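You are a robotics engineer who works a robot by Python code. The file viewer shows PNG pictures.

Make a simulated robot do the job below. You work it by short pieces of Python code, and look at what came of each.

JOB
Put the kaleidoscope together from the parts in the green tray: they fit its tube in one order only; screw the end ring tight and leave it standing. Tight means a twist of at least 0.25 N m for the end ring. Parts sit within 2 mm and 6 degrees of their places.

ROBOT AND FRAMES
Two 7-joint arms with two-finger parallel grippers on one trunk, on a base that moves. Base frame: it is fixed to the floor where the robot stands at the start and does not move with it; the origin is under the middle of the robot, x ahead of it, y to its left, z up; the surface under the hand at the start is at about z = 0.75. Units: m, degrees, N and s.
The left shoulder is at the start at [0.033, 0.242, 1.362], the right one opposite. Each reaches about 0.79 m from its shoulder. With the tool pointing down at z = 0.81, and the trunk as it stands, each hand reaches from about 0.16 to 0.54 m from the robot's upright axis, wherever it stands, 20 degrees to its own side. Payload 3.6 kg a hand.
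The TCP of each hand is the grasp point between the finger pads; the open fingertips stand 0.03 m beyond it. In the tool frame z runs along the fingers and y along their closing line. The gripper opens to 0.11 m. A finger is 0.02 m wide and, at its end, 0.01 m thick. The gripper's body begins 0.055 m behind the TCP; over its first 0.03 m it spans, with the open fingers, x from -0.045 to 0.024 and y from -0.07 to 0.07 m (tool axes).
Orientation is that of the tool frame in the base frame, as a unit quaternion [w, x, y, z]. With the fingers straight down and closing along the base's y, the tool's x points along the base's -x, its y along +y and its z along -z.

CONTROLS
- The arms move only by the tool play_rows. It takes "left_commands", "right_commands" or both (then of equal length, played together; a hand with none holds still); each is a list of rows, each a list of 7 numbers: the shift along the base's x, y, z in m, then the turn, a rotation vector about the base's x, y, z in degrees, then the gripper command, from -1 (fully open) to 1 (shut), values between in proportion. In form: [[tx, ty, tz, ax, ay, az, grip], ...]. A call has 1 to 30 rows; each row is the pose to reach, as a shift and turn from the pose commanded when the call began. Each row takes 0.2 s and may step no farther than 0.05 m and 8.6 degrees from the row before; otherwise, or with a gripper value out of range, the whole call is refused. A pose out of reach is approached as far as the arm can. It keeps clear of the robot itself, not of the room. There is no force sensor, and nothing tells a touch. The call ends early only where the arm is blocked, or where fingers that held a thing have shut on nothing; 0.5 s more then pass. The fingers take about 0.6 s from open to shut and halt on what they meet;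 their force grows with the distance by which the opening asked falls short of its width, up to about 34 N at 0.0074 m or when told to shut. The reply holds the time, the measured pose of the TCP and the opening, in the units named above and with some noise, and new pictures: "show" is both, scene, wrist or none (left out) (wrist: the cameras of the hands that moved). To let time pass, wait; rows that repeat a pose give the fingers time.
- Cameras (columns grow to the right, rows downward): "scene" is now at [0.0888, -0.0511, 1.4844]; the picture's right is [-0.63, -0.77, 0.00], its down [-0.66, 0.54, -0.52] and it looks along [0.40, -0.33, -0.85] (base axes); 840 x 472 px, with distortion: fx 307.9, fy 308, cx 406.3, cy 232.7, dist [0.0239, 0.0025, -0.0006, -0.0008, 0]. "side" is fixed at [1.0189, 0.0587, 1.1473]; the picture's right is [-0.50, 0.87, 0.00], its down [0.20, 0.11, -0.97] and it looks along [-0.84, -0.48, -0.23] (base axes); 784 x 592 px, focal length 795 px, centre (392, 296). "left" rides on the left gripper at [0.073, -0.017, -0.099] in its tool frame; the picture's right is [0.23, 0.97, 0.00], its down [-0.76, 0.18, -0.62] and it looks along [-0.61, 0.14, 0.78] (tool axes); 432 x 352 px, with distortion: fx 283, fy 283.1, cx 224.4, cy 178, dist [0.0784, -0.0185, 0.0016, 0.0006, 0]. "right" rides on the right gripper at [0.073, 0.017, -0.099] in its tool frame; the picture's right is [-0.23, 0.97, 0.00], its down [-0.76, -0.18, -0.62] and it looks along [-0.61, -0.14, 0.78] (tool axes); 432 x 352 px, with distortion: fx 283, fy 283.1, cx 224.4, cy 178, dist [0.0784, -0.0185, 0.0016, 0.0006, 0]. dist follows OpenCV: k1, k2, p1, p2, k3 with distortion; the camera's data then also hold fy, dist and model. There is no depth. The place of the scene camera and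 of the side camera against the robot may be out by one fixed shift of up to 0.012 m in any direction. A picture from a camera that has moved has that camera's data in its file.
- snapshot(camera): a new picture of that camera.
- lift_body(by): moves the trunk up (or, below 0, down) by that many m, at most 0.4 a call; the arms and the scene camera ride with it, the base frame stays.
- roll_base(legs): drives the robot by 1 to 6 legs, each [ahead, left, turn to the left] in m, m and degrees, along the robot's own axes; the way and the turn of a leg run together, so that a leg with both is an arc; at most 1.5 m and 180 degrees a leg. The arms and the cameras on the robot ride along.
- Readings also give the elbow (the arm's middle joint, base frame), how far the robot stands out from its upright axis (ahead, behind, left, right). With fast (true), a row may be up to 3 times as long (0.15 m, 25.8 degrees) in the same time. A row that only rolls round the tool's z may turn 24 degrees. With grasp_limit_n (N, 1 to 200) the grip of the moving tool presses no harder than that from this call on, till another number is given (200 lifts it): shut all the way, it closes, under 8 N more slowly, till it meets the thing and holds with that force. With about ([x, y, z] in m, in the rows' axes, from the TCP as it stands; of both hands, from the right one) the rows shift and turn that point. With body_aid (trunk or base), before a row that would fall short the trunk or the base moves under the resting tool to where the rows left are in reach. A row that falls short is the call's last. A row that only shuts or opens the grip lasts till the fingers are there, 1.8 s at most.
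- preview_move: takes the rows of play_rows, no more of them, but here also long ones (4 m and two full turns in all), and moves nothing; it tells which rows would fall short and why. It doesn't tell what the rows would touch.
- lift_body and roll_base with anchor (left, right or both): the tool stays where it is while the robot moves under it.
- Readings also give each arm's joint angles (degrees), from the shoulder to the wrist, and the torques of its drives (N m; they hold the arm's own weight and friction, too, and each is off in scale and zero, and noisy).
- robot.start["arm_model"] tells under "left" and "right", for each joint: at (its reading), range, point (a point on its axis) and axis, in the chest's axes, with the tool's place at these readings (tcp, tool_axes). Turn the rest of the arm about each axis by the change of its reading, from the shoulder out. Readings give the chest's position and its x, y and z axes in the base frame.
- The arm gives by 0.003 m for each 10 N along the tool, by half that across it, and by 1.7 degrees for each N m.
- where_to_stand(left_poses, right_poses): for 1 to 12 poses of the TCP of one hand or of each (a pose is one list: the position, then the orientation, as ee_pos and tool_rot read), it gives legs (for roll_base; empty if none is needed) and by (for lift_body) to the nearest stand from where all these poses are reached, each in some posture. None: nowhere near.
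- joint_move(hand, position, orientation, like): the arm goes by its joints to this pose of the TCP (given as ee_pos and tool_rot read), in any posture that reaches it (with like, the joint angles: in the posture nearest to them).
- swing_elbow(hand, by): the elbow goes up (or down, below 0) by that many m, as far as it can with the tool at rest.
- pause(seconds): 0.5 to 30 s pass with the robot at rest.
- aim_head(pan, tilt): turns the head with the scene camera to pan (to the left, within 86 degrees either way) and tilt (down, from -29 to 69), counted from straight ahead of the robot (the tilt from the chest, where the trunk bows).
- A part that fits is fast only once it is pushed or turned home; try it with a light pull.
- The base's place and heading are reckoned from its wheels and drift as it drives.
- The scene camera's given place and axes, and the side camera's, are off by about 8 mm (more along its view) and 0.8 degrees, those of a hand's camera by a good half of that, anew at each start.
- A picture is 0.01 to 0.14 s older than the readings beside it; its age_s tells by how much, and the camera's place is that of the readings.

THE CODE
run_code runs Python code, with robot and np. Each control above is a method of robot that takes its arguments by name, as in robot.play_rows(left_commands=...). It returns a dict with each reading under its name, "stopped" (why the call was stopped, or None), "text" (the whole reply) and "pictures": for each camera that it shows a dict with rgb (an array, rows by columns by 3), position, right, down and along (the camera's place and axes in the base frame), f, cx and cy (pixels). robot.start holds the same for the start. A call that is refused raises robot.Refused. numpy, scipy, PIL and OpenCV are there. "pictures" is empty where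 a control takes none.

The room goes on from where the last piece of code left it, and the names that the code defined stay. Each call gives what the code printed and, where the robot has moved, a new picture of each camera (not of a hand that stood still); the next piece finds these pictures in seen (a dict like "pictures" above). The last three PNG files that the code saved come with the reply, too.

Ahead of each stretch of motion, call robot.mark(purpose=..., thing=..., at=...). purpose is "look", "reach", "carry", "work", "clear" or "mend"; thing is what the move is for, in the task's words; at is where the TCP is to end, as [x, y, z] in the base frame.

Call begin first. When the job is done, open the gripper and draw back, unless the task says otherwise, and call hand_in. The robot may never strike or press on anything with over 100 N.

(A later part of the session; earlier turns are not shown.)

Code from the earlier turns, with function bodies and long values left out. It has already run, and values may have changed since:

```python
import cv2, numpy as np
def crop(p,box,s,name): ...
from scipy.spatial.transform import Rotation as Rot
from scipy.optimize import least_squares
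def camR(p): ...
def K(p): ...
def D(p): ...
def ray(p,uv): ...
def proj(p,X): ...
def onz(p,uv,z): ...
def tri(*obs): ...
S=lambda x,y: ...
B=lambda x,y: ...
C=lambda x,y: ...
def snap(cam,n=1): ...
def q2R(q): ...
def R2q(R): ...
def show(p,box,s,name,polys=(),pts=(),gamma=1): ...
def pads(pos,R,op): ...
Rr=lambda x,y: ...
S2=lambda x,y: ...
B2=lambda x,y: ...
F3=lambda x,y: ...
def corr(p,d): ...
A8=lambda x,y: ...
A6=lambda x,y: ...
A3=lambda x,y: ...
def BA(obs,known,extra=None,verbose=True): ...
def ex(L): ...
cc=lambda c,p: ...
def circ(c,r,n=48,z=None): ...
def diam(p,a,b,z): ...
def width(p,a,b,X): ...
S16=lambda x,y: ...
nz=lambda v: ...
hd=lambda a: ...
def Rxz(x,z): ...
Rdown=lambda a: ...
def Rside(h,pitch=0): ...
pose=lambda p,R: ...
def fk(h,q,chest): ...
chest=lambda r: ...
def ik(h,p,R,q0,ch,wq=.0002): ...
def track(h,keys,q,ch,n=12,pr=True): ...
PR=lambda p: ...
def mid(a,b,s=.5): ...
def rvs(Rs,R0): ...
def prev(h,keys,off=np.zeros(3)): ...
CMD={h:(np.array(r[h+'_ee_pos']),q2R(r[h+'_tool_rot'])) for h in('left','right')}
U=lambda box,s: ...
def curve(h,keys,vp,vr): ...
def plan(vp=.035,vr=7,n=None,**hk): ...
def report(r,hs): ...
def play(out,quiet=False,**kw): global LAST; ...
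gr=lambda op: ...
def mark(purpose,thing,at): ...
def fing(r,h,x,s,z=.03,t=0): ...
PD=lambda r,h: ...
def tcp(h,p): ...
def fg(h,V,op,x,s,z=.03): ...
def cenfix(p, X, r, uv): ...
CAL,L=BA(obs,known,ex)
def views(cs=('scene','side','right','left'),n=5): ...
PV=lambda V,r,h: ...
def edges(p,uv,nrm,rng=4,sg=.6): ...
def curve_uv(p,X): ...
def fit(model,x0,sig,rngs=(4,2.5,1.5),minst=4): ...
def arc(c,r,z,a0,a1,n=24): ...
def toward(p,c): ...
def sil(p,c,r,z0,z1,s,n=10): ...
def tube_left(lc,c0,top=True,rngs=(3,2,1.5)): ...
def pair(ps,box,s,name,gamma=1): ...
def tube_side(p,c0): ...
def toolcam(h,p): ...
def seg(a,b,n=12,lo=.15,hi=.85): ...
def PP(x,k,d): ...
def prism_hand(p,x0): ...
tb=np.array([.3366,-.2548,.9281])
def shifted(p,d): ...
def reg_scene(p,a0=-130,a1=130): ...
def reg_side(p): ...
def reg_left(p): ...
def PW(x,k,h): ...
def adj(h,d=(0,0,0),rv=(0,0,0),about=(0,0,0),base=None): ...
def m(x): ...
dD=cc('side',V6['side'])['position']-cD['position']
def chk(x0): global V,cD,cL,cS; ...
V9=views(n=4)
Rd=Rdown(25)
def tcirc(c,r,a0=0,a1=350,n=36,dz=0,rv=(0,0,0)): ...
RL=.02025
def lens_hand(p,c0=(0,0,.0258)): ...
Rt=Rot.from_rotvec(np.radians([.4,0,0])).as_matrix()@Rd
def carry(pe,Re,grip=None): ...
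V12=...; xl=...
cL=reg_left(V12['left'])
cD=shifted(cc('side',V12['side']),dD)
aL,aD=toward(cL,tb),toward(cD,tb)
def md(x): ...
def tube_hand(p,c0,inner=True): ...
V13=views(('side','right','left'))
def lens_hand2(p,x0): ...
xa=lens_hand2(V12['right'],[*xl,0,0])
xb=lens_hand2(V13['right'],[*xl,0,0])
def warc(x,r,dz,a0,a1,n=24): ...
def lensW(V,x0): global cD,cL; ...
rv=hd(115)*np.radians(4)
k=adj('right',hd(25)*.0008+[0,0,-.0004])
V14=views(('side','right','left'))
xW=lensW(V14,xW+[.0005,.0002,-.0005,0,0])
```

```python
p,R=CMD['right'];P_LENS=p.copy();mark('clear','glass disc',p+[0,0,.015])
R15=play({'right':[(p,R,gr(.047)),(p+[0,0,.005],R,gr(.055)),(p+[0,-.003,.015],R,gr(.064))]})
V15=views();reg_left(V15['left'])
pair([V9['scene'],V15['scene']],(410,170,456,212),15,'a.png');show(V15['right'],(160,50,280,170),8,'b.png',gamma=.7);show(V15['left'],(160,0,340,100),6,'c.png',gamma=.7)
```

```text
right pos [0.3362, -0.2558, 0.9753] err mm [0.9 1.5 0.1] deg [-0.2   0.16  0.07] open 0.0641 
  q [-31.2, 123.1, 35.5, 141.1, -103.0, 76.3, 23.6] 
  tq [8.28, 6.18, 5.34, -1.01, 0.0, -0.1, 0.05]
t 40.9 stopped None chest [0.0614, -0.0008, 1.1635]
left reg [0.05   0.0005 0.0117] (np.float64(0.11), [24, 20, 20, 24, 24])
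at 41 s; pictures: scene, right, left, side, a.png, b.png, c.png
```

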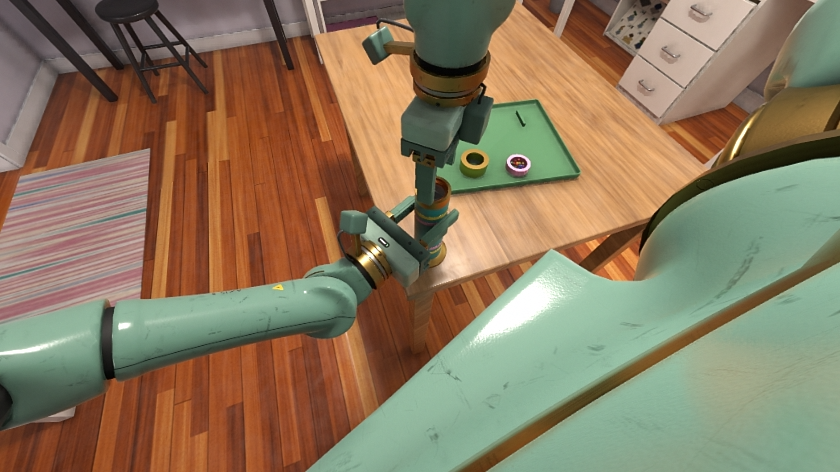

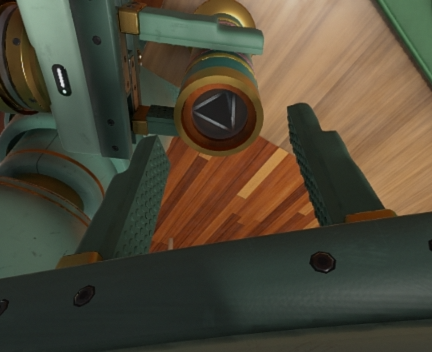

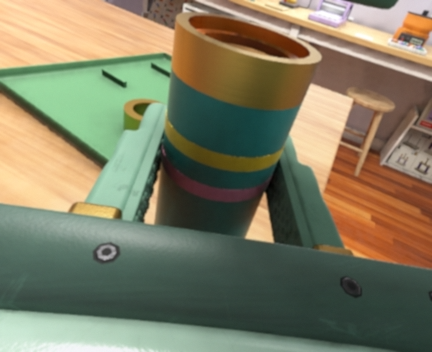

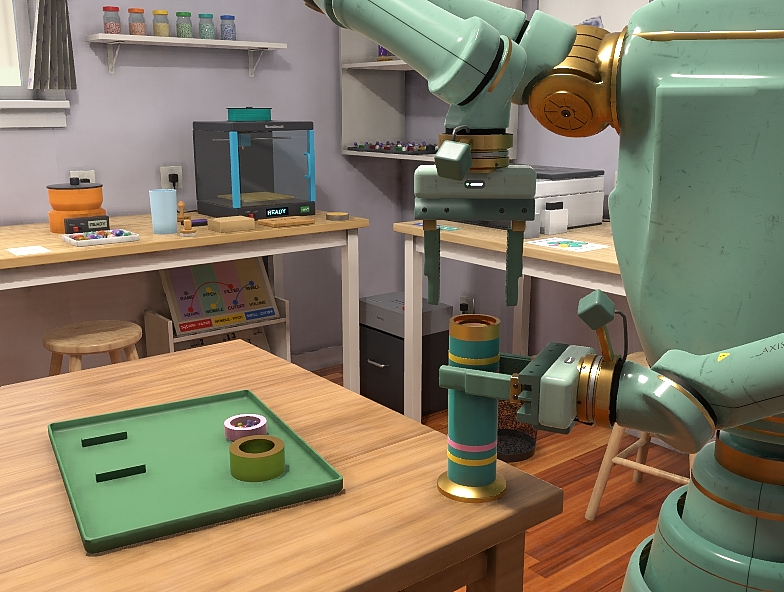

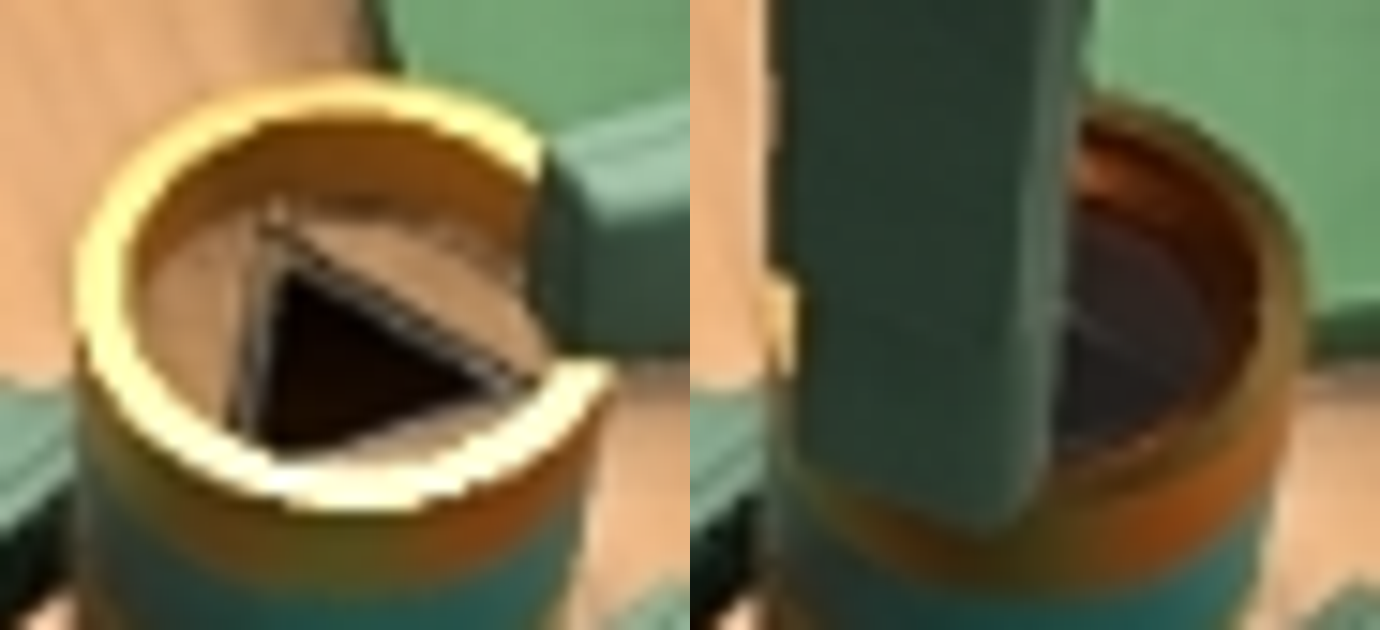

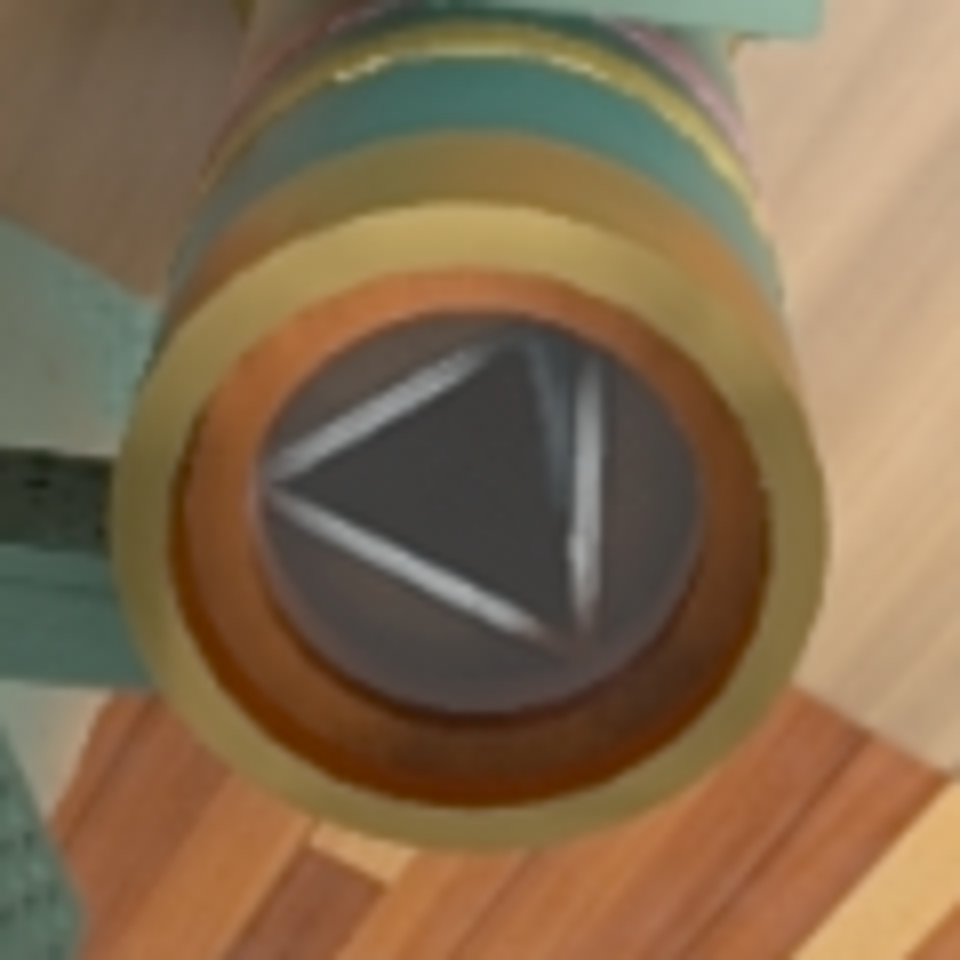

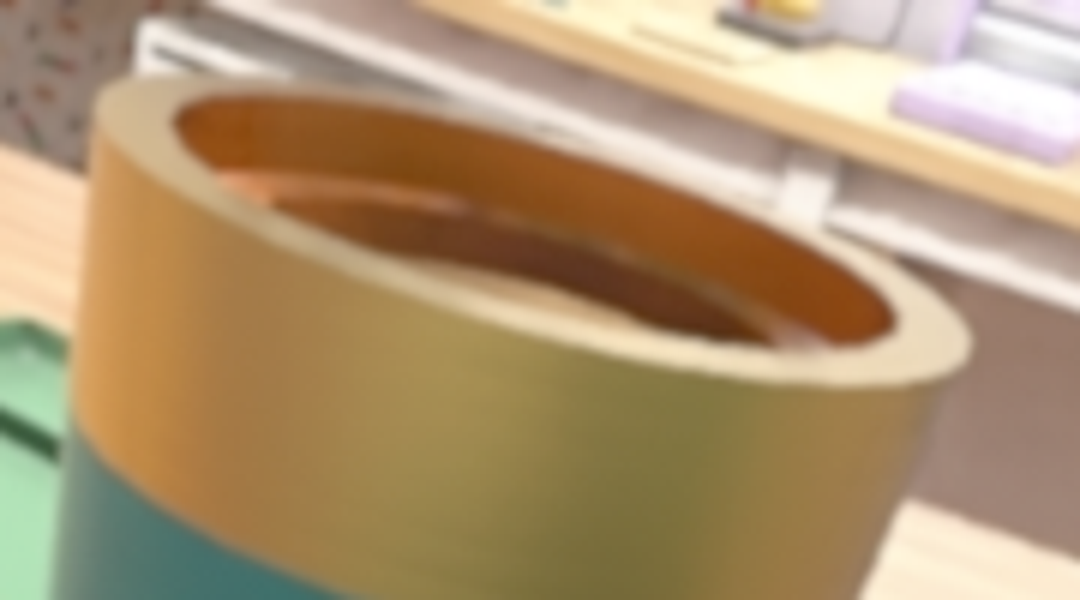

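```python
cL=reg_left(V15['left']);cD=shifted(cc('side',V15['side']),dD)
rc=cc('right',V15['right'])
x,i=fit(lambda x:[(rc,arc(x,.025,x[2],0,350,40)),(rc,arc(x,.021,x[2],0,350,40))],tb,np.array([.003,.003,.003]),rngs=(4,2.5,1.5));print(x-tb,i);cR=shifted(rc,x-tb)
md=lambda x:[(cL,warc(x,.01595,0,aL+120,aL+240,30)),(cR,warc(x,.01595,0,0,350,40))]
xs,i=fit(md,[0,0,-.005,0,0],np.array([.002,.002,.002,.05,.05]),rngs=(2,1.5,1));print('disc',xs[:3]*1e3,np.degrees(xs[3:]),i)
ce=L['cell'];pa=np.array([ce[0]-.0025,ce[1],.815])
o=plan(vp=.03,right=[([.342,-.34,.975],Rd),([pa[0]-.003,-.505,.885],Rd),(pa,Rd,gr(.064))]);t=prev('right',o['right']);print(len(o['right']),t)
if t.startswith('every') and xs[2]<-.004 and np.degrees(np.linalg.norm(xs[3:]))<2:
    mark('reach','bead cell',pa-[0,0,.022]);R16=play(o);V16=views()
    show(cc('right',V16['right']),(130,60,330,220),5,'a.png',[circ(ce,.0245),circ(ce,.018)],gamma=.7)
    show(cc('side',V16['side']),(195,375,295,460),10,'b.png',[circ(ce,.0245)]+pads(*CMD['right'],.064),gamma=.7)
```

```text
left reg [0.05   0.0005 0.0117] (np.float64(0.11), [24, 20, 20, 24, 24])
[-0.0001  0.0006 -0.0023] (np.float64(0.2), [40, 40])
disc [ 0.7148 -0.3704 -4.388 ] [-0.184   0.4728] (np.float64(0.12), [30, 40])
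13 every row is in reach
right pos [0.3589, -0.5333, 0.8127] err mm [-0.9  0.3 -2.3] deg [0.09 0.14 0.07] open 0.0641 
  q [14.0, 89.5, -33.3, 99.6, -116.0, 72.5, -33.9] 
  tq [5.82, 15.22, 6.34, 0.62, -0.04, -0.12, 0.07]
t 44.0 stopped None chest [0.0612, -0.0008, 1.1639]
at 44 s; pictures: scene, right, left, side, a.png, b.png
```

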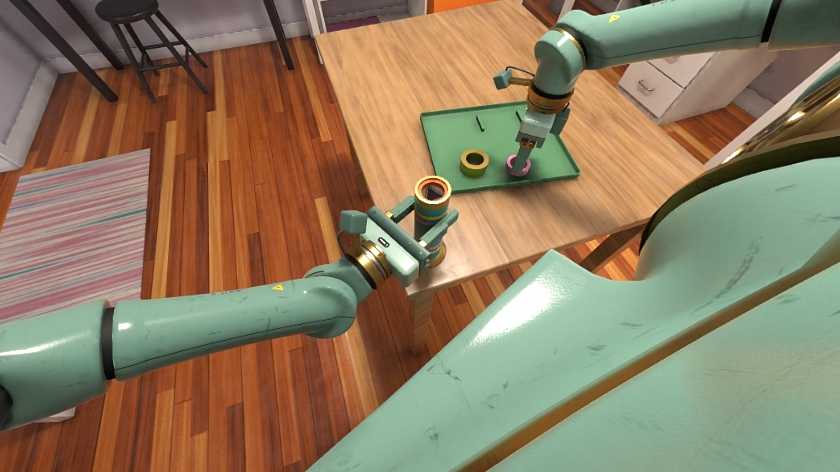

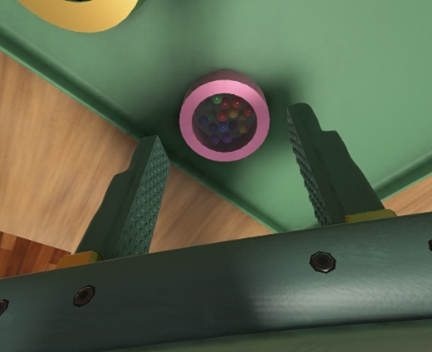

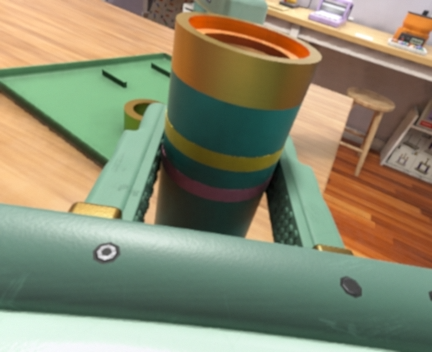

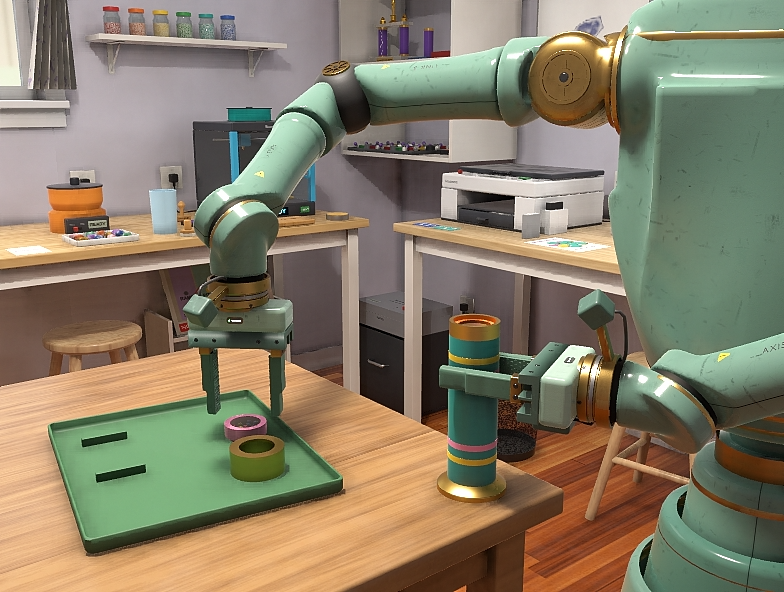

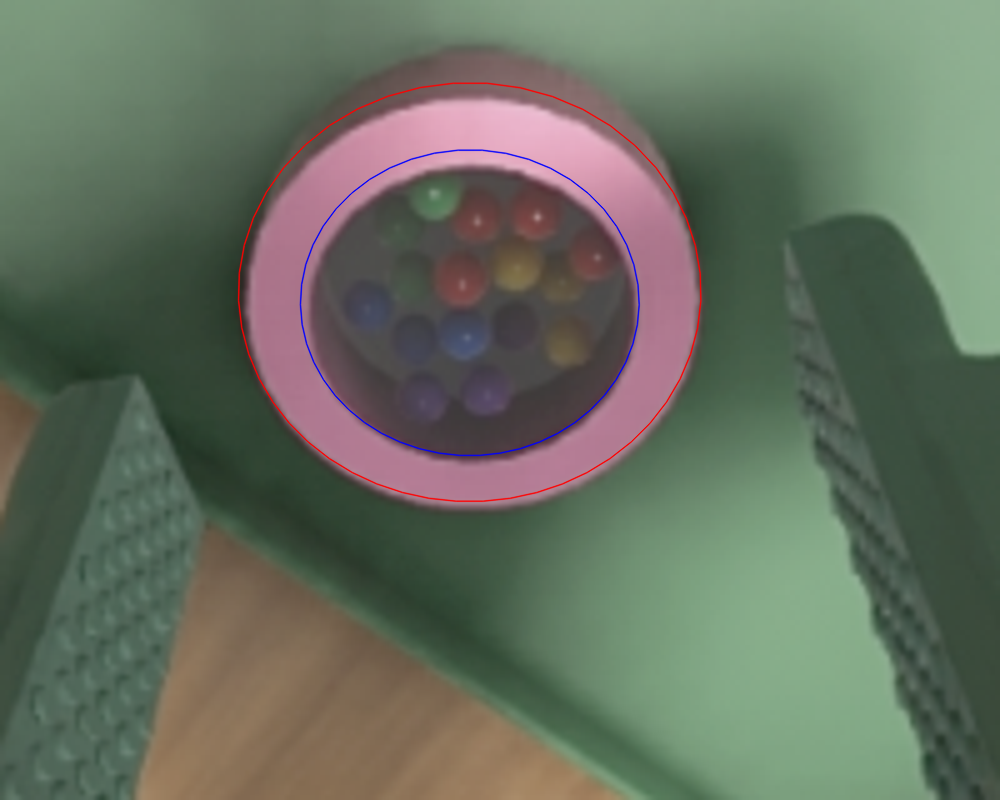

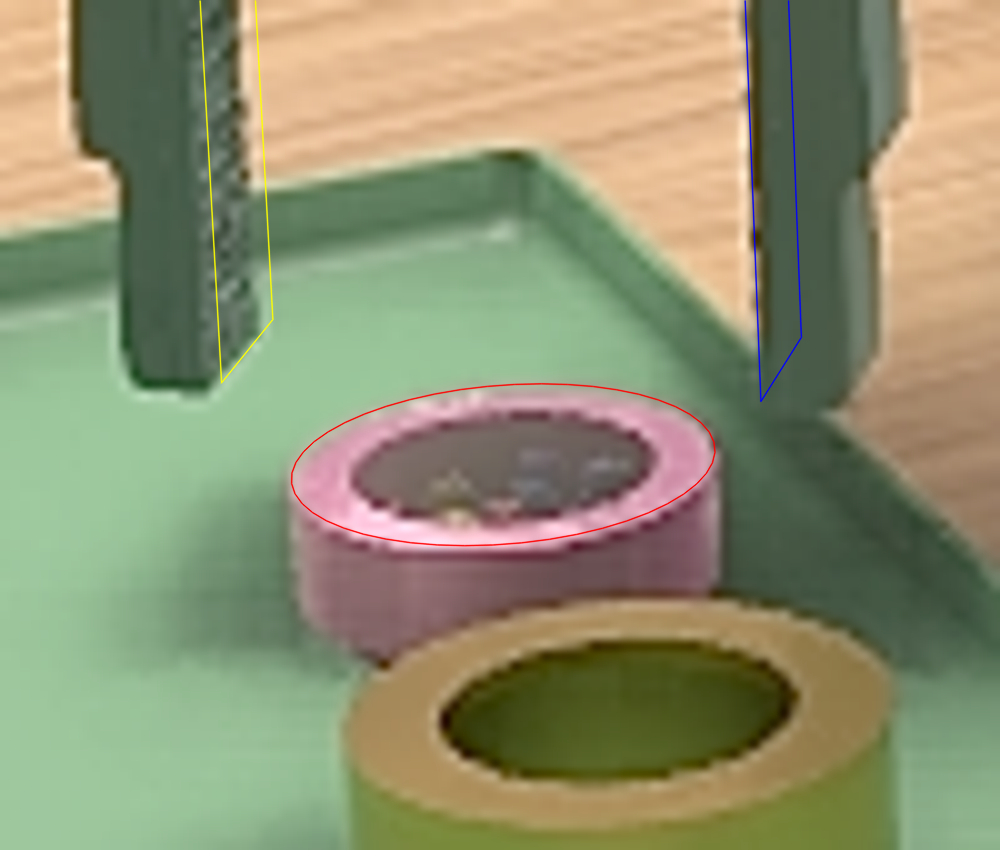

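```python
q=toolcam('right',V16['right']);t,R=tcp('right',V16['right']);c0=R.T@(ce-t);print(c0)
x,i=fit(lambda x:[(q,tcirc(x,x[3])),(q,tcirc(x,x[4]))],[c0[0]-.0012+(c0[2]-.0415)*.55,c0[1],.0415,.024,.0172],np.array([.002,.002,.0002,.001,.001]),rngs=(3,1.5,1));print(x,i)
RC,RCi=x[3:5]
p,R=CMD['right']
if np.abs(x[:2]).max()<.005 and i[0]<.2:
    o=plan(vp=.007,right=[(p+R@[x[0]*.9,x[1]*.9,.009],R,gr(.06)),(p+R@[x[0],x[1],.0215],R,gr(.054))])
    o['right'].append((*o['right'][-1][:2],1.))
    mark('reach','bead cell',o['right'][-1][0])
    R17=play(o,grasp_limit_n=15);V17=views(('side','right'))
    def disc_hand(p,c0,ro,ri):
        q=toolcam('right',p);m=lambda x:[(q,tcirc(x,ro,-70,60)),(q,tcirc(x,ro,120,250)),(q,tcirc(x,ri))]
        x,i=fit(m,c0,np.array([.002,.002,.002]),rngs=(3,1.5,1));print('in hand',x,i);return x
    xc=disc_hand(V17['right'],[0,0,.02],RC,RCi)
    show(V17['side'],(195,375,295,460),10,'b.png',gamma=.7)
```

```text
[0.0022 0.0004 0.0413]
[0.0009 0.0004 0.0415 0.0241 0.0176] (np.float64(0.09), [36, 36])
right pos [0.3611, -0.5331, 0.7939] err mm [0.3 0.5 0.4] deg [-0.14  0.09  0.18] open 0.0473 
  q [14.1, 85.9, -33.5, 97.2, -119.0, 72.9, -34.6] 
  tq [6.77, 14.6, 6.67, 0.36, 0.04, 0.01, -0.04]
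t 46.0 stopped None chest [0.0612, -0.0008, 1.1639]
in hand [-0.0005  0.      0.0216] (np.float64(0.1), [36, 36, 36])
at 46 s; pictures: scene, right, side, b.png
```

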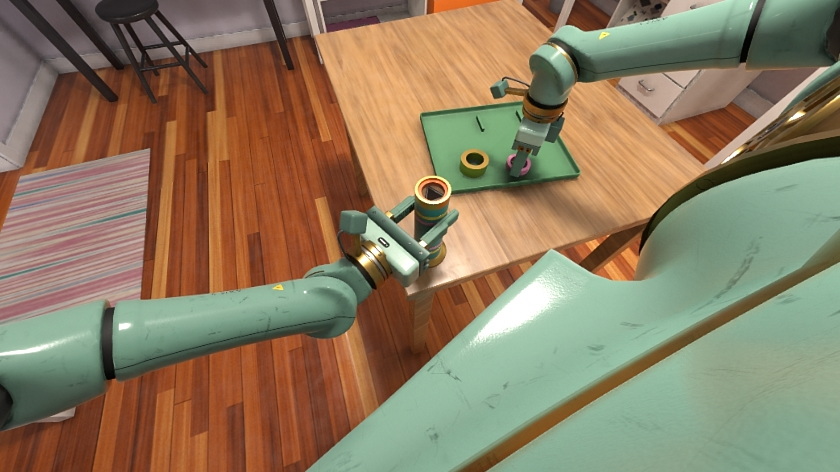

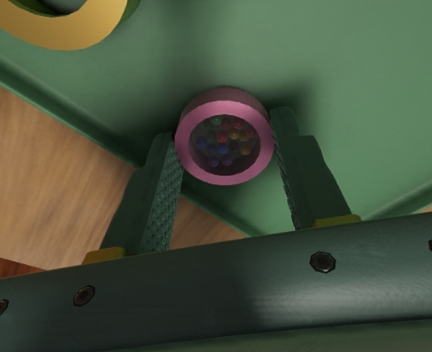

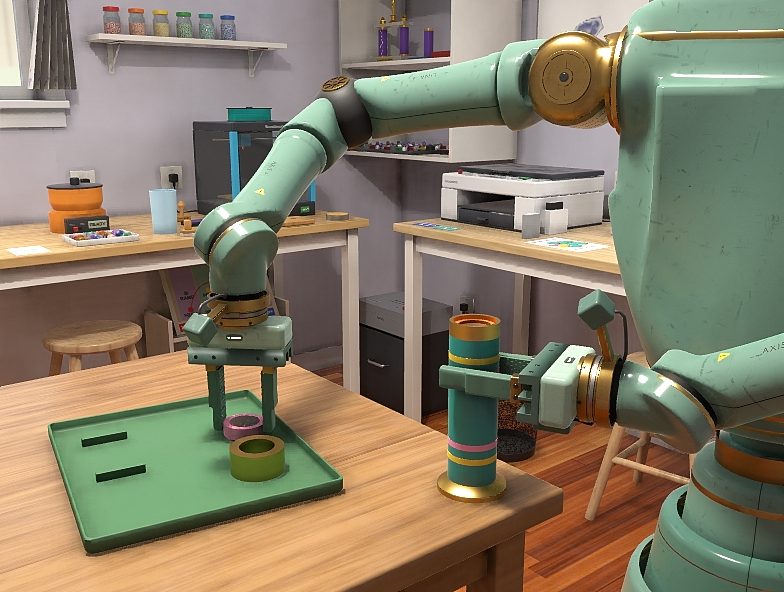

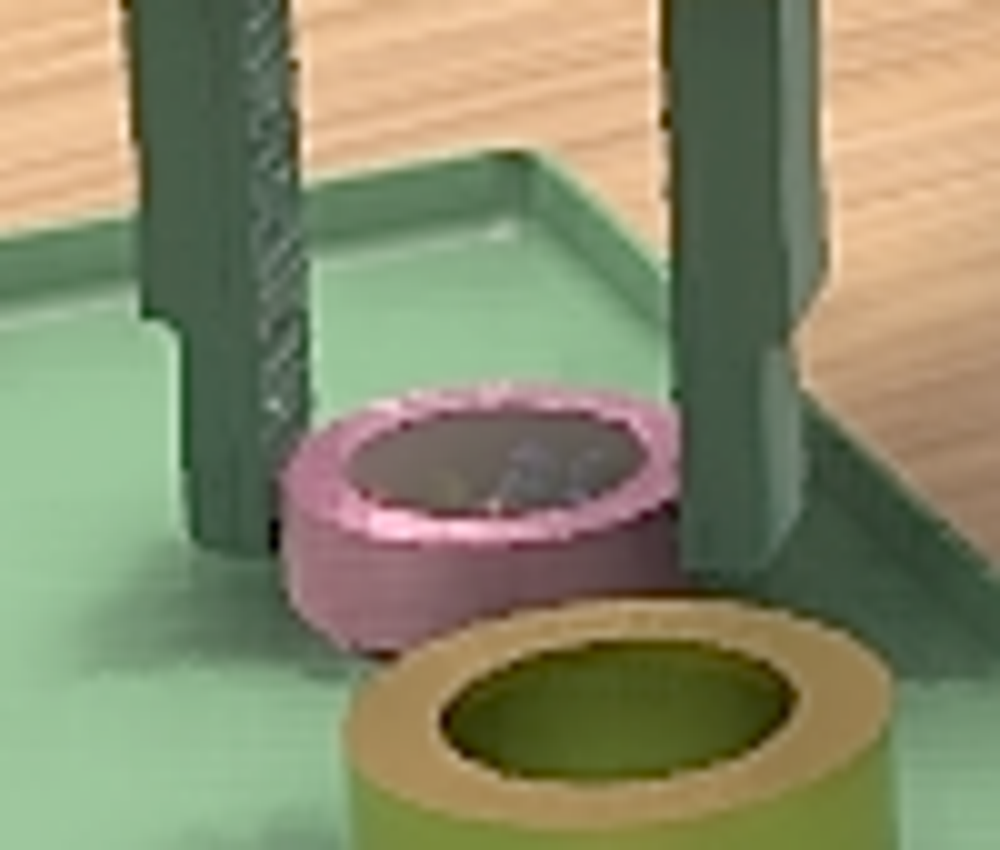

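```python
pe=P_LENS+Rt@[.0002-xc[0],-.0003-xc[1],0]+[0,0,.0116]
o=carry(pe,Rt);t=prev('right',o['right']);print(len(o['right']),t)
print(np.round([[np.linalg.norm((k[0]-tb)[:2]),k[0][2]-.039] for k in o['right']],3).tolist())
if t.startswith('every'):
    mark('carry','bead cell',pe);R18=play(o);V18=views()
    xc=disc_hand(V18['right'],xc,RC,RCi)
    show(V18['right'],(150,60,300,200),7,'a.png',gamma=.7);show(V18['side'],(430,280,520,360),11,'b.png',gamma=.7);show(V18['left'],(160,0,340,100),6,'c.png',gamma=.7)
```

```text
15 every row is in reach
[[0.28, 0.767], [0.28, 0.789], [0.271, 0.815], [0.254, 0.84], [0.232, 0.863], [0.208, 0.884], [0.186, 0.901], [0.162, 0.919], [0.135, 0.936], [0.108, 0.95], [0.08, 0.957], [0.049, 0.957], [0.013, 0.951], [0.001, 0.943], [0.001, 0.933]]
right pos [0.3348, -0.2526, 0.9732] err mm [-1.   1.1  1.4] deg [-0.09  0.19  0.07] open 0.0473 
  q [-30.8, 124.5, 34.6, 141.4, -102.3, 74.2, 25.0] 
  tq [9.37, 5.12, 5.11, -0.46, -0.08, -0.1, 0.05]
t 49.3 stopped None chest [0.0615, -0.0008, 1.1634]
in hand [-0.0006 -0.      0.0216] (np.float64(0.09), [35, 36, 34])
at 49 s; pictures: scene, right, side, a.png, b.png, c.png
```

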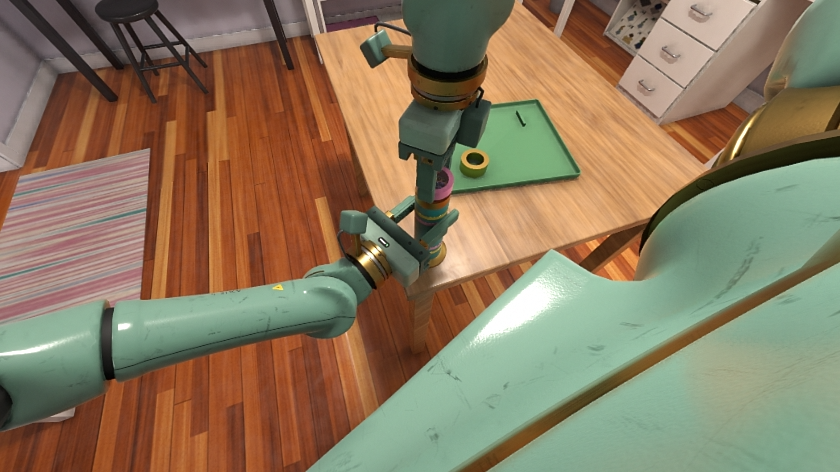

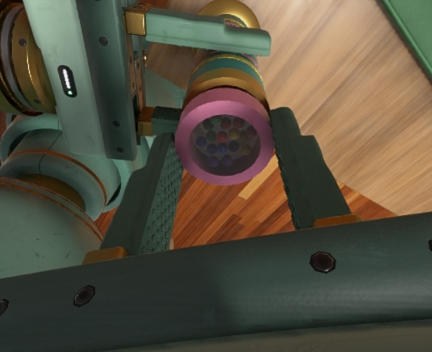

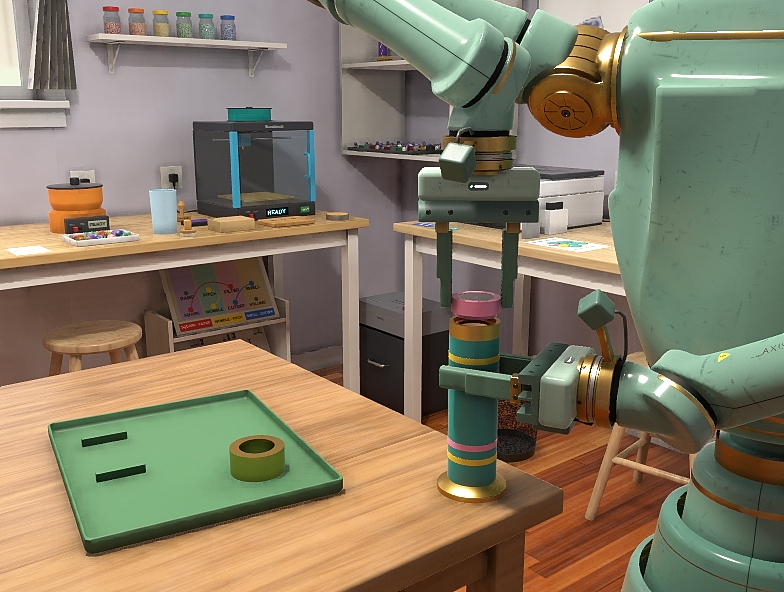

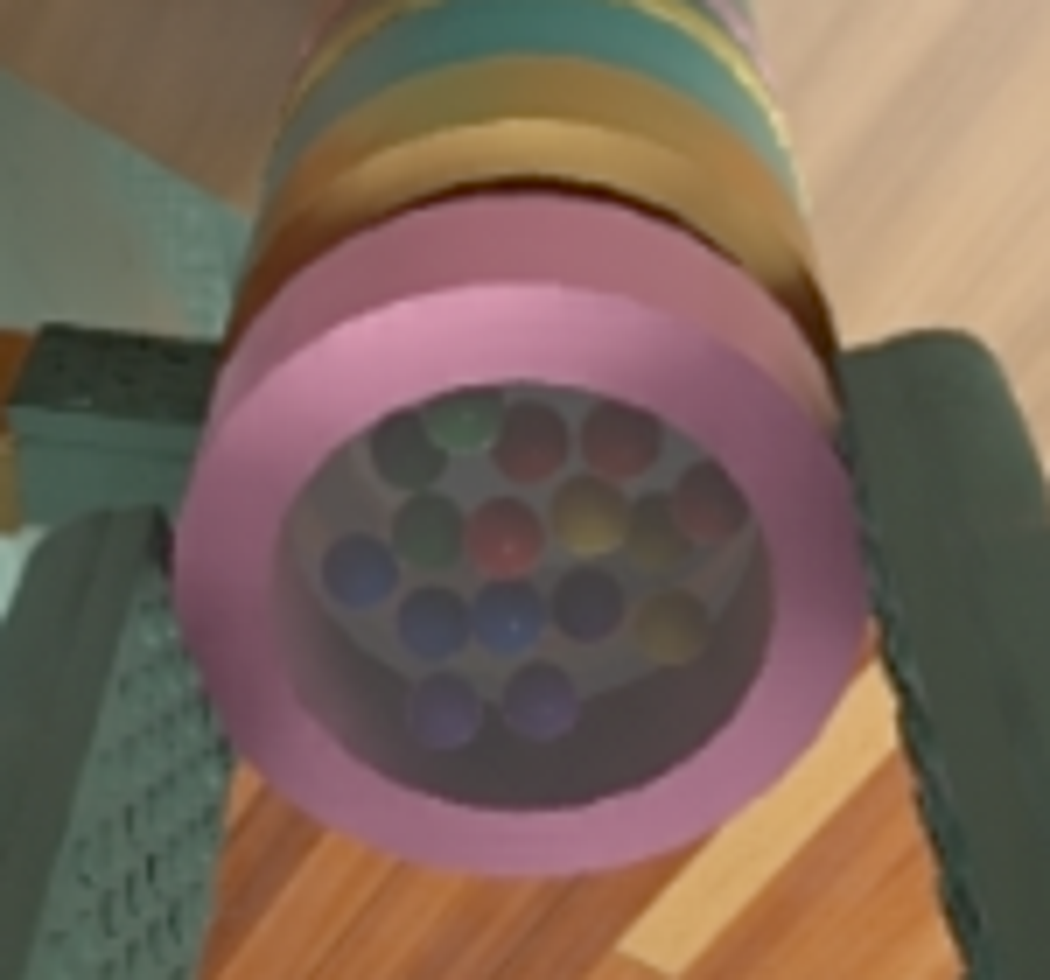

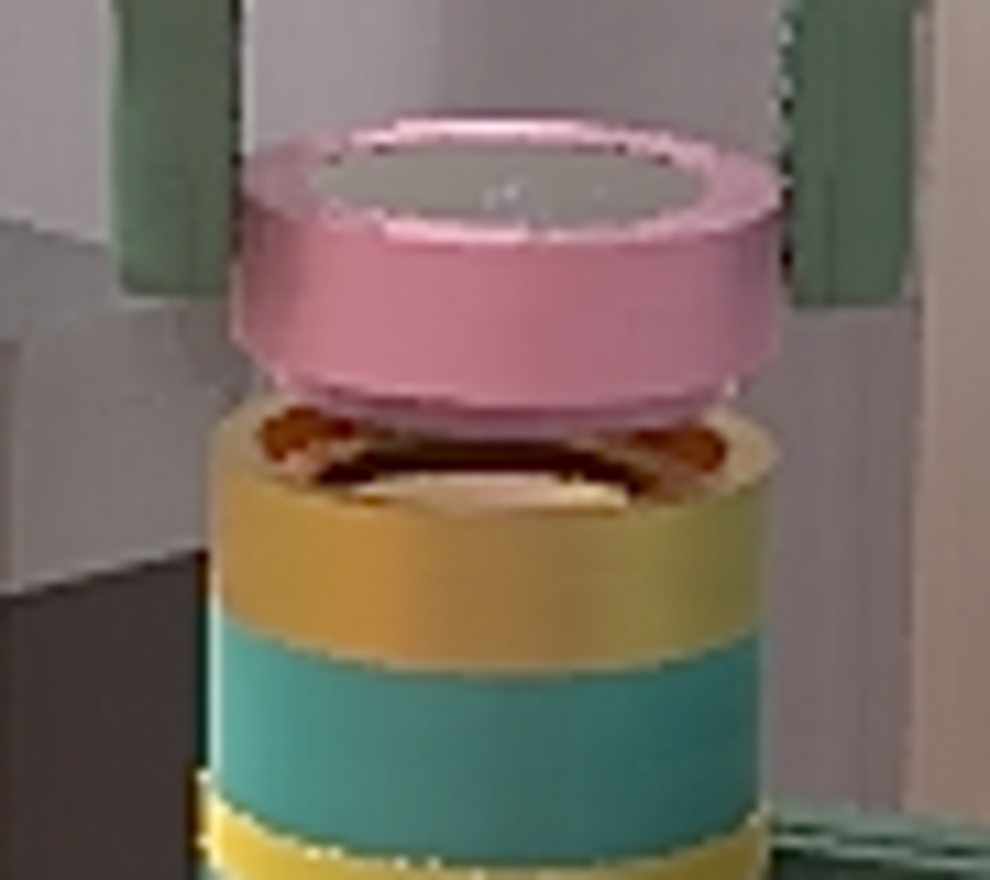

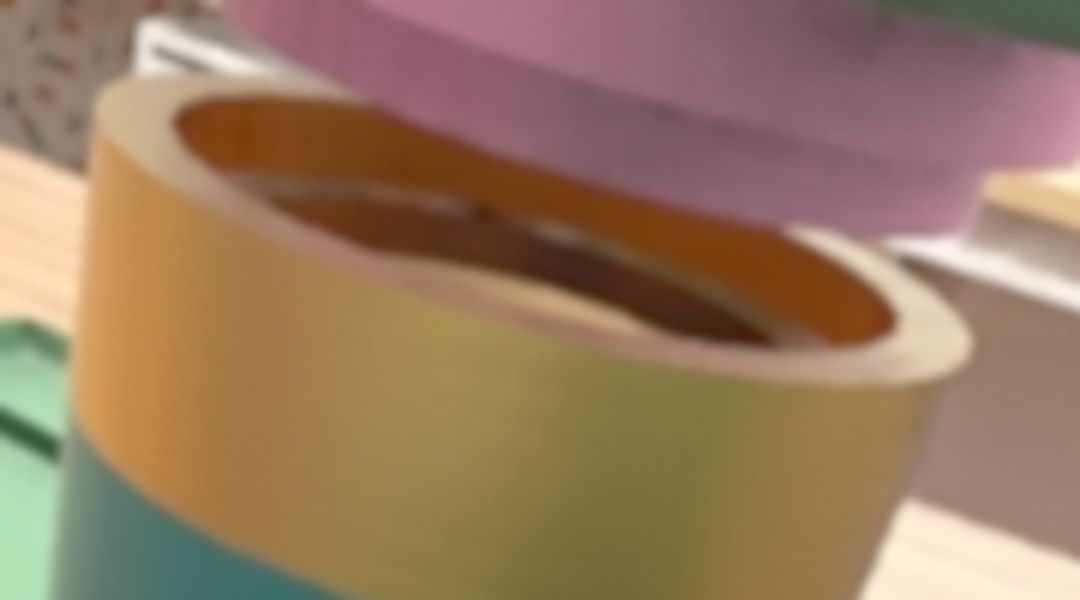

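```python
cL=reg_left(V18['left']);cD=shifted(cc('side',V18['side']),dD)
f3=U((160,0),6);f1=U((430,280),11)
def dcurve(c,X,uv): return np.min(np.linalg.norm(proj(c,X)-uv,axis=1))
def res(x):
    X=[*x[:3],0,0];r=[]
    for uv in[(228,25),(300,77),(400,118),(550,172),(700,212),(800,232),(900,242),(966,233)]: r.append(dcurve(cL,warc(X,x[3],0,aL-95,aL+95,1500),f3(*uv)))
    r.append((proj(cD,tb+x[:3]+[0,0,.008])[0][0]-f1(508,0)[0])*3);return r
s=least_squares(res,[-.001,.001,.005,.0203],x_scale=.001,diff_step=1e-2);print(s.x*1e3,np.round(s.fun,1))
def cellW(V,x0,spig=True):
    global cL,cD
    cL=reg_left(V['left']);cD=shifted(cc('side',V['side']),dD)
    def md(x):
        X=x[:5];c=tb+x[:3]
        o=[(cL,warc(X,RC,x[6],aL-40,aL+65,30))]
        if spig:o+=[(cL,warc(X,x[5],0,aL-82,aL+82,40)),(cL,sil(cL,c,x[5],c[2]+.0005,c[2]+.003,1,8))]
        return o+[(cD,warc(X,RCi,x[7],0,350,36)),(cD,warc(X,RC,x[6],aD-70,aD+70)),(cD,sil(cD,c,RC,c[2]+.006,c[2]+.016,1)),(cD,sil(cD,c,RC,c[2]+.006,c[2]+.016,-1))]
    x,i=fit(md,x0,np.array([.002,.002,.002,.01,.01,.0005,.001,.001]),rngs=(2,1.5,1));print(x[:3]*1e3,np.degrees(x[3:5]),x[5:]*1e3,i)
    show(cL,(160,0,340,100),6,'a.png',[a[1] for a in md(x) if a[0] is cL],gamma=.7);show(cD,(440,285,510,345),14,'b.png',[a[1] for a in md(x) if a[0] is cD],gamma=.7);return x
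xC=cellW(V18,[*s.x[:3],0,0,s.x[3],.004,.018])
xt,q,m_=tube_hand(V18['right'],xc+Rt.T@[-xC[0],-xC[1],0]+[0,0,xC[7]+xC[2]],inner=False);print(Rt@(xc+[0,0,xC[7]]-xt)*1e3)
```

```text
left reg [0.05   0.0006 0.0117] (np.float64(0.11), [24, 20, 20, 24, 24])
[-1.6909  0.8025  5.6387 20.7525] [0.  0.3 0.3 0.1 0.1 0.1 0.1 0.1 0. ]
left reg [0.05   0.0006 0.0117] (np.float64(0.11), [24, 20, 20, 24, 24])
[-1.6327  0.68    5.6227] [ 0.3477 -0.0136] [20.7069  3.9892 17.8995] (np.float64(0.16), [22, 38, 8, 36, 24, 10, 10])
tube in right tool [-0.0004  0.0009  0.0451] (np.float64(0.12), [32, 36])
[-0.5708  0.6662  5.6251]
at 49 s; pictures: a.png, b.png
```

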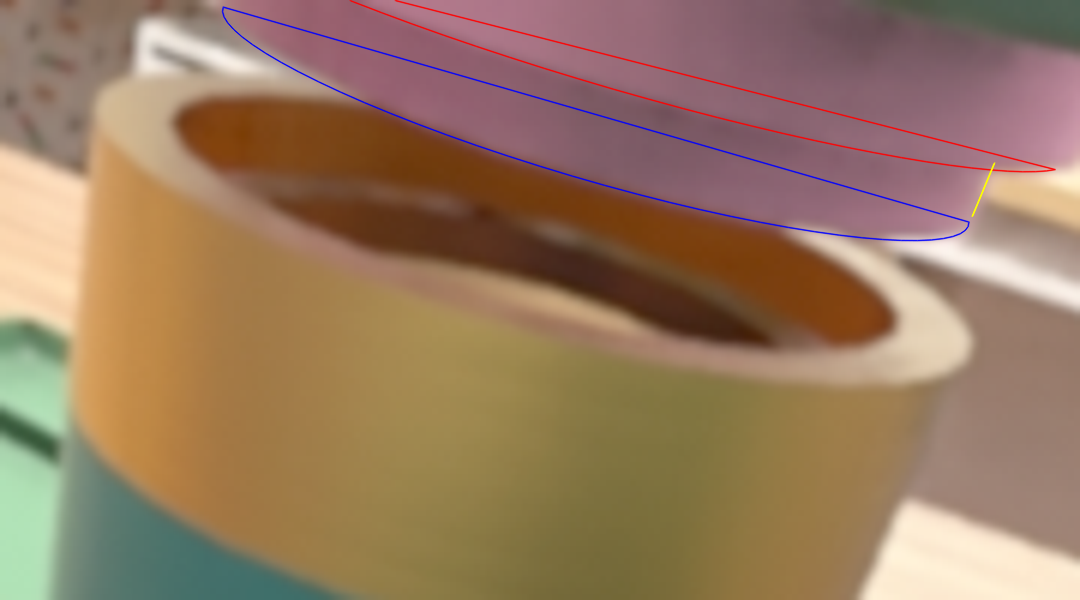

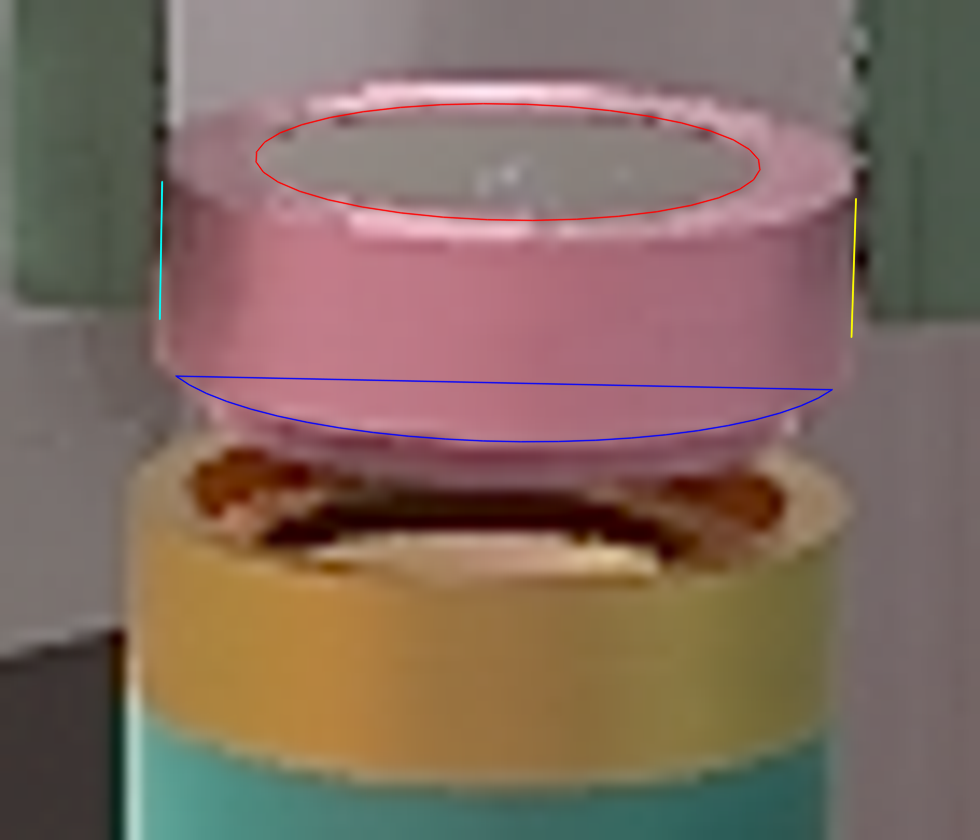

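```python
k=adj('right',[.0017,-.0007,-.0047]);mark('carry','bead cell',k[0]-[0,0,.005])
play(plan(n=3,right=[k]));V19=views(('side','left'))
xC=cellW(V19,[0,0,.0009,*xC[3:]])
```

```text
right pos [0.3375, -0.2549, 0.969] err mm [-0.  -0.5  1.9] deg [-0.06  0.07  0.07] open 0.0473 
  q [-31.7, 124.6, 34.1, 140.8, -103.0, 73.4, 25.0] 
  tq [9.22, 5.71, 5.13, -0.55, -0.1, -0.11, 0.07]
t 50.1 stopped None chest [0.0615, -0.0007, 1.1634]
left reg [0.05   0.0005 0.0117] (np.float64(0.12), [24, 20, 20, 24, 24])
[ 0.5008 -1.3018  0.5416] [0.4254 0.167 ] [21.0816  3.8964 17.7715] (np.float64(0.15), [30, 40, 5, 36, 24, 10, 10])
at 50 s; pictures: scene, right, side, a.png, b.png
```

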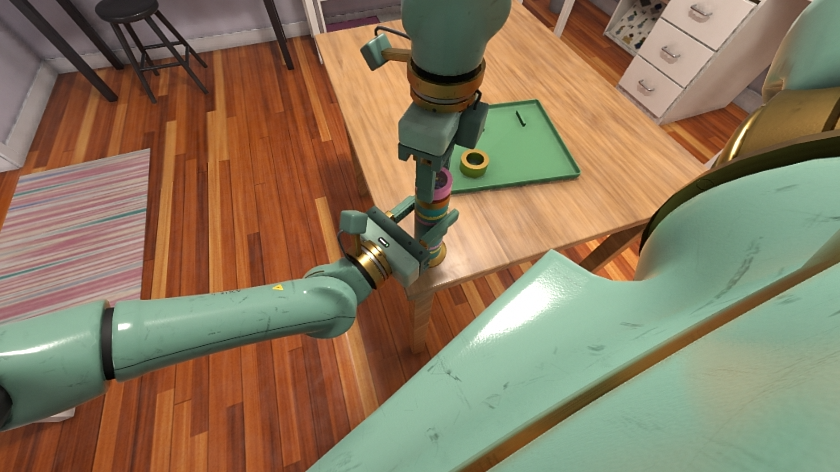

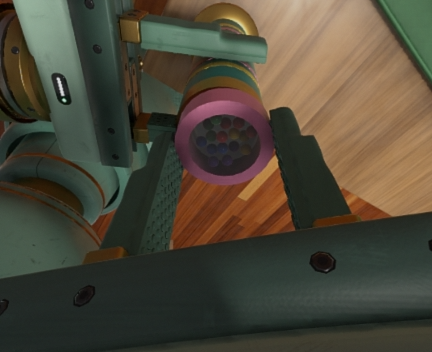

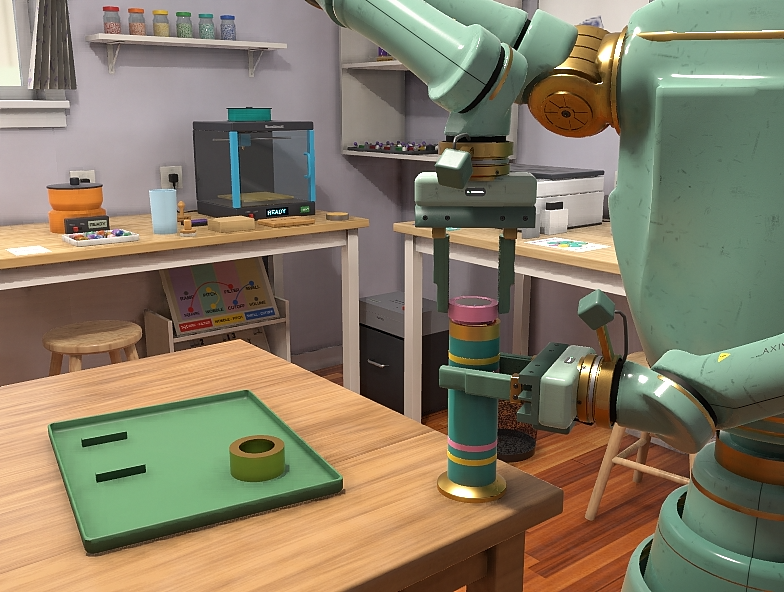

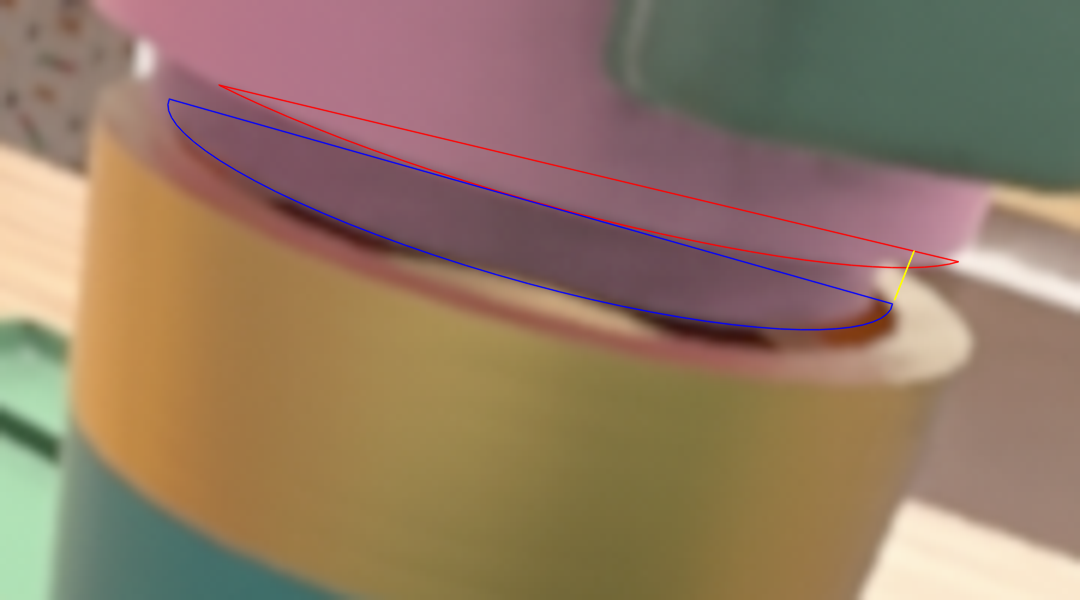

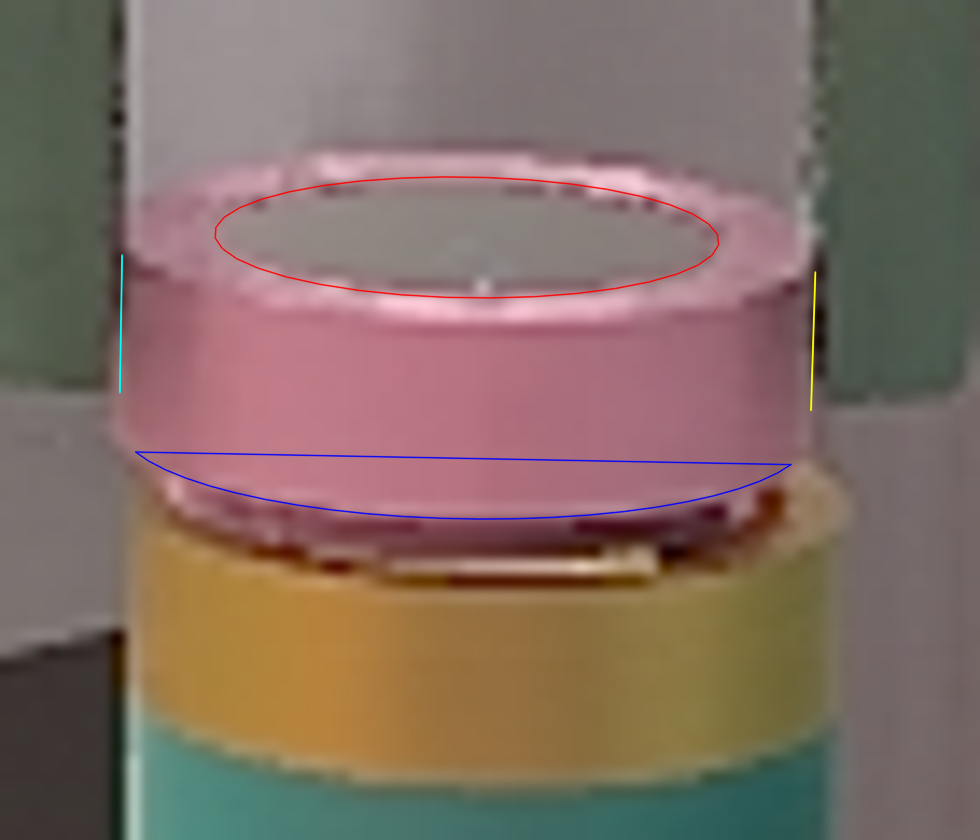

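```python
xC=cellW(V19,[.0015,-.0009,.0008,.007,0,.0206,.004,.0179])
```

```text
left reg [0.05   0.0005 0.0117] (np.float64(0.12), [24, 20, 20, 24, 24])
[ 1.2987 -1.0432  0.4704] [ 0.3454 -0.2493] [20.4687  4.0511 18.0295] (np.float64(0.12), [29, 40, 7, 36, 24, 10, 10])
at 50 s; pictures: a.png, b.png
```

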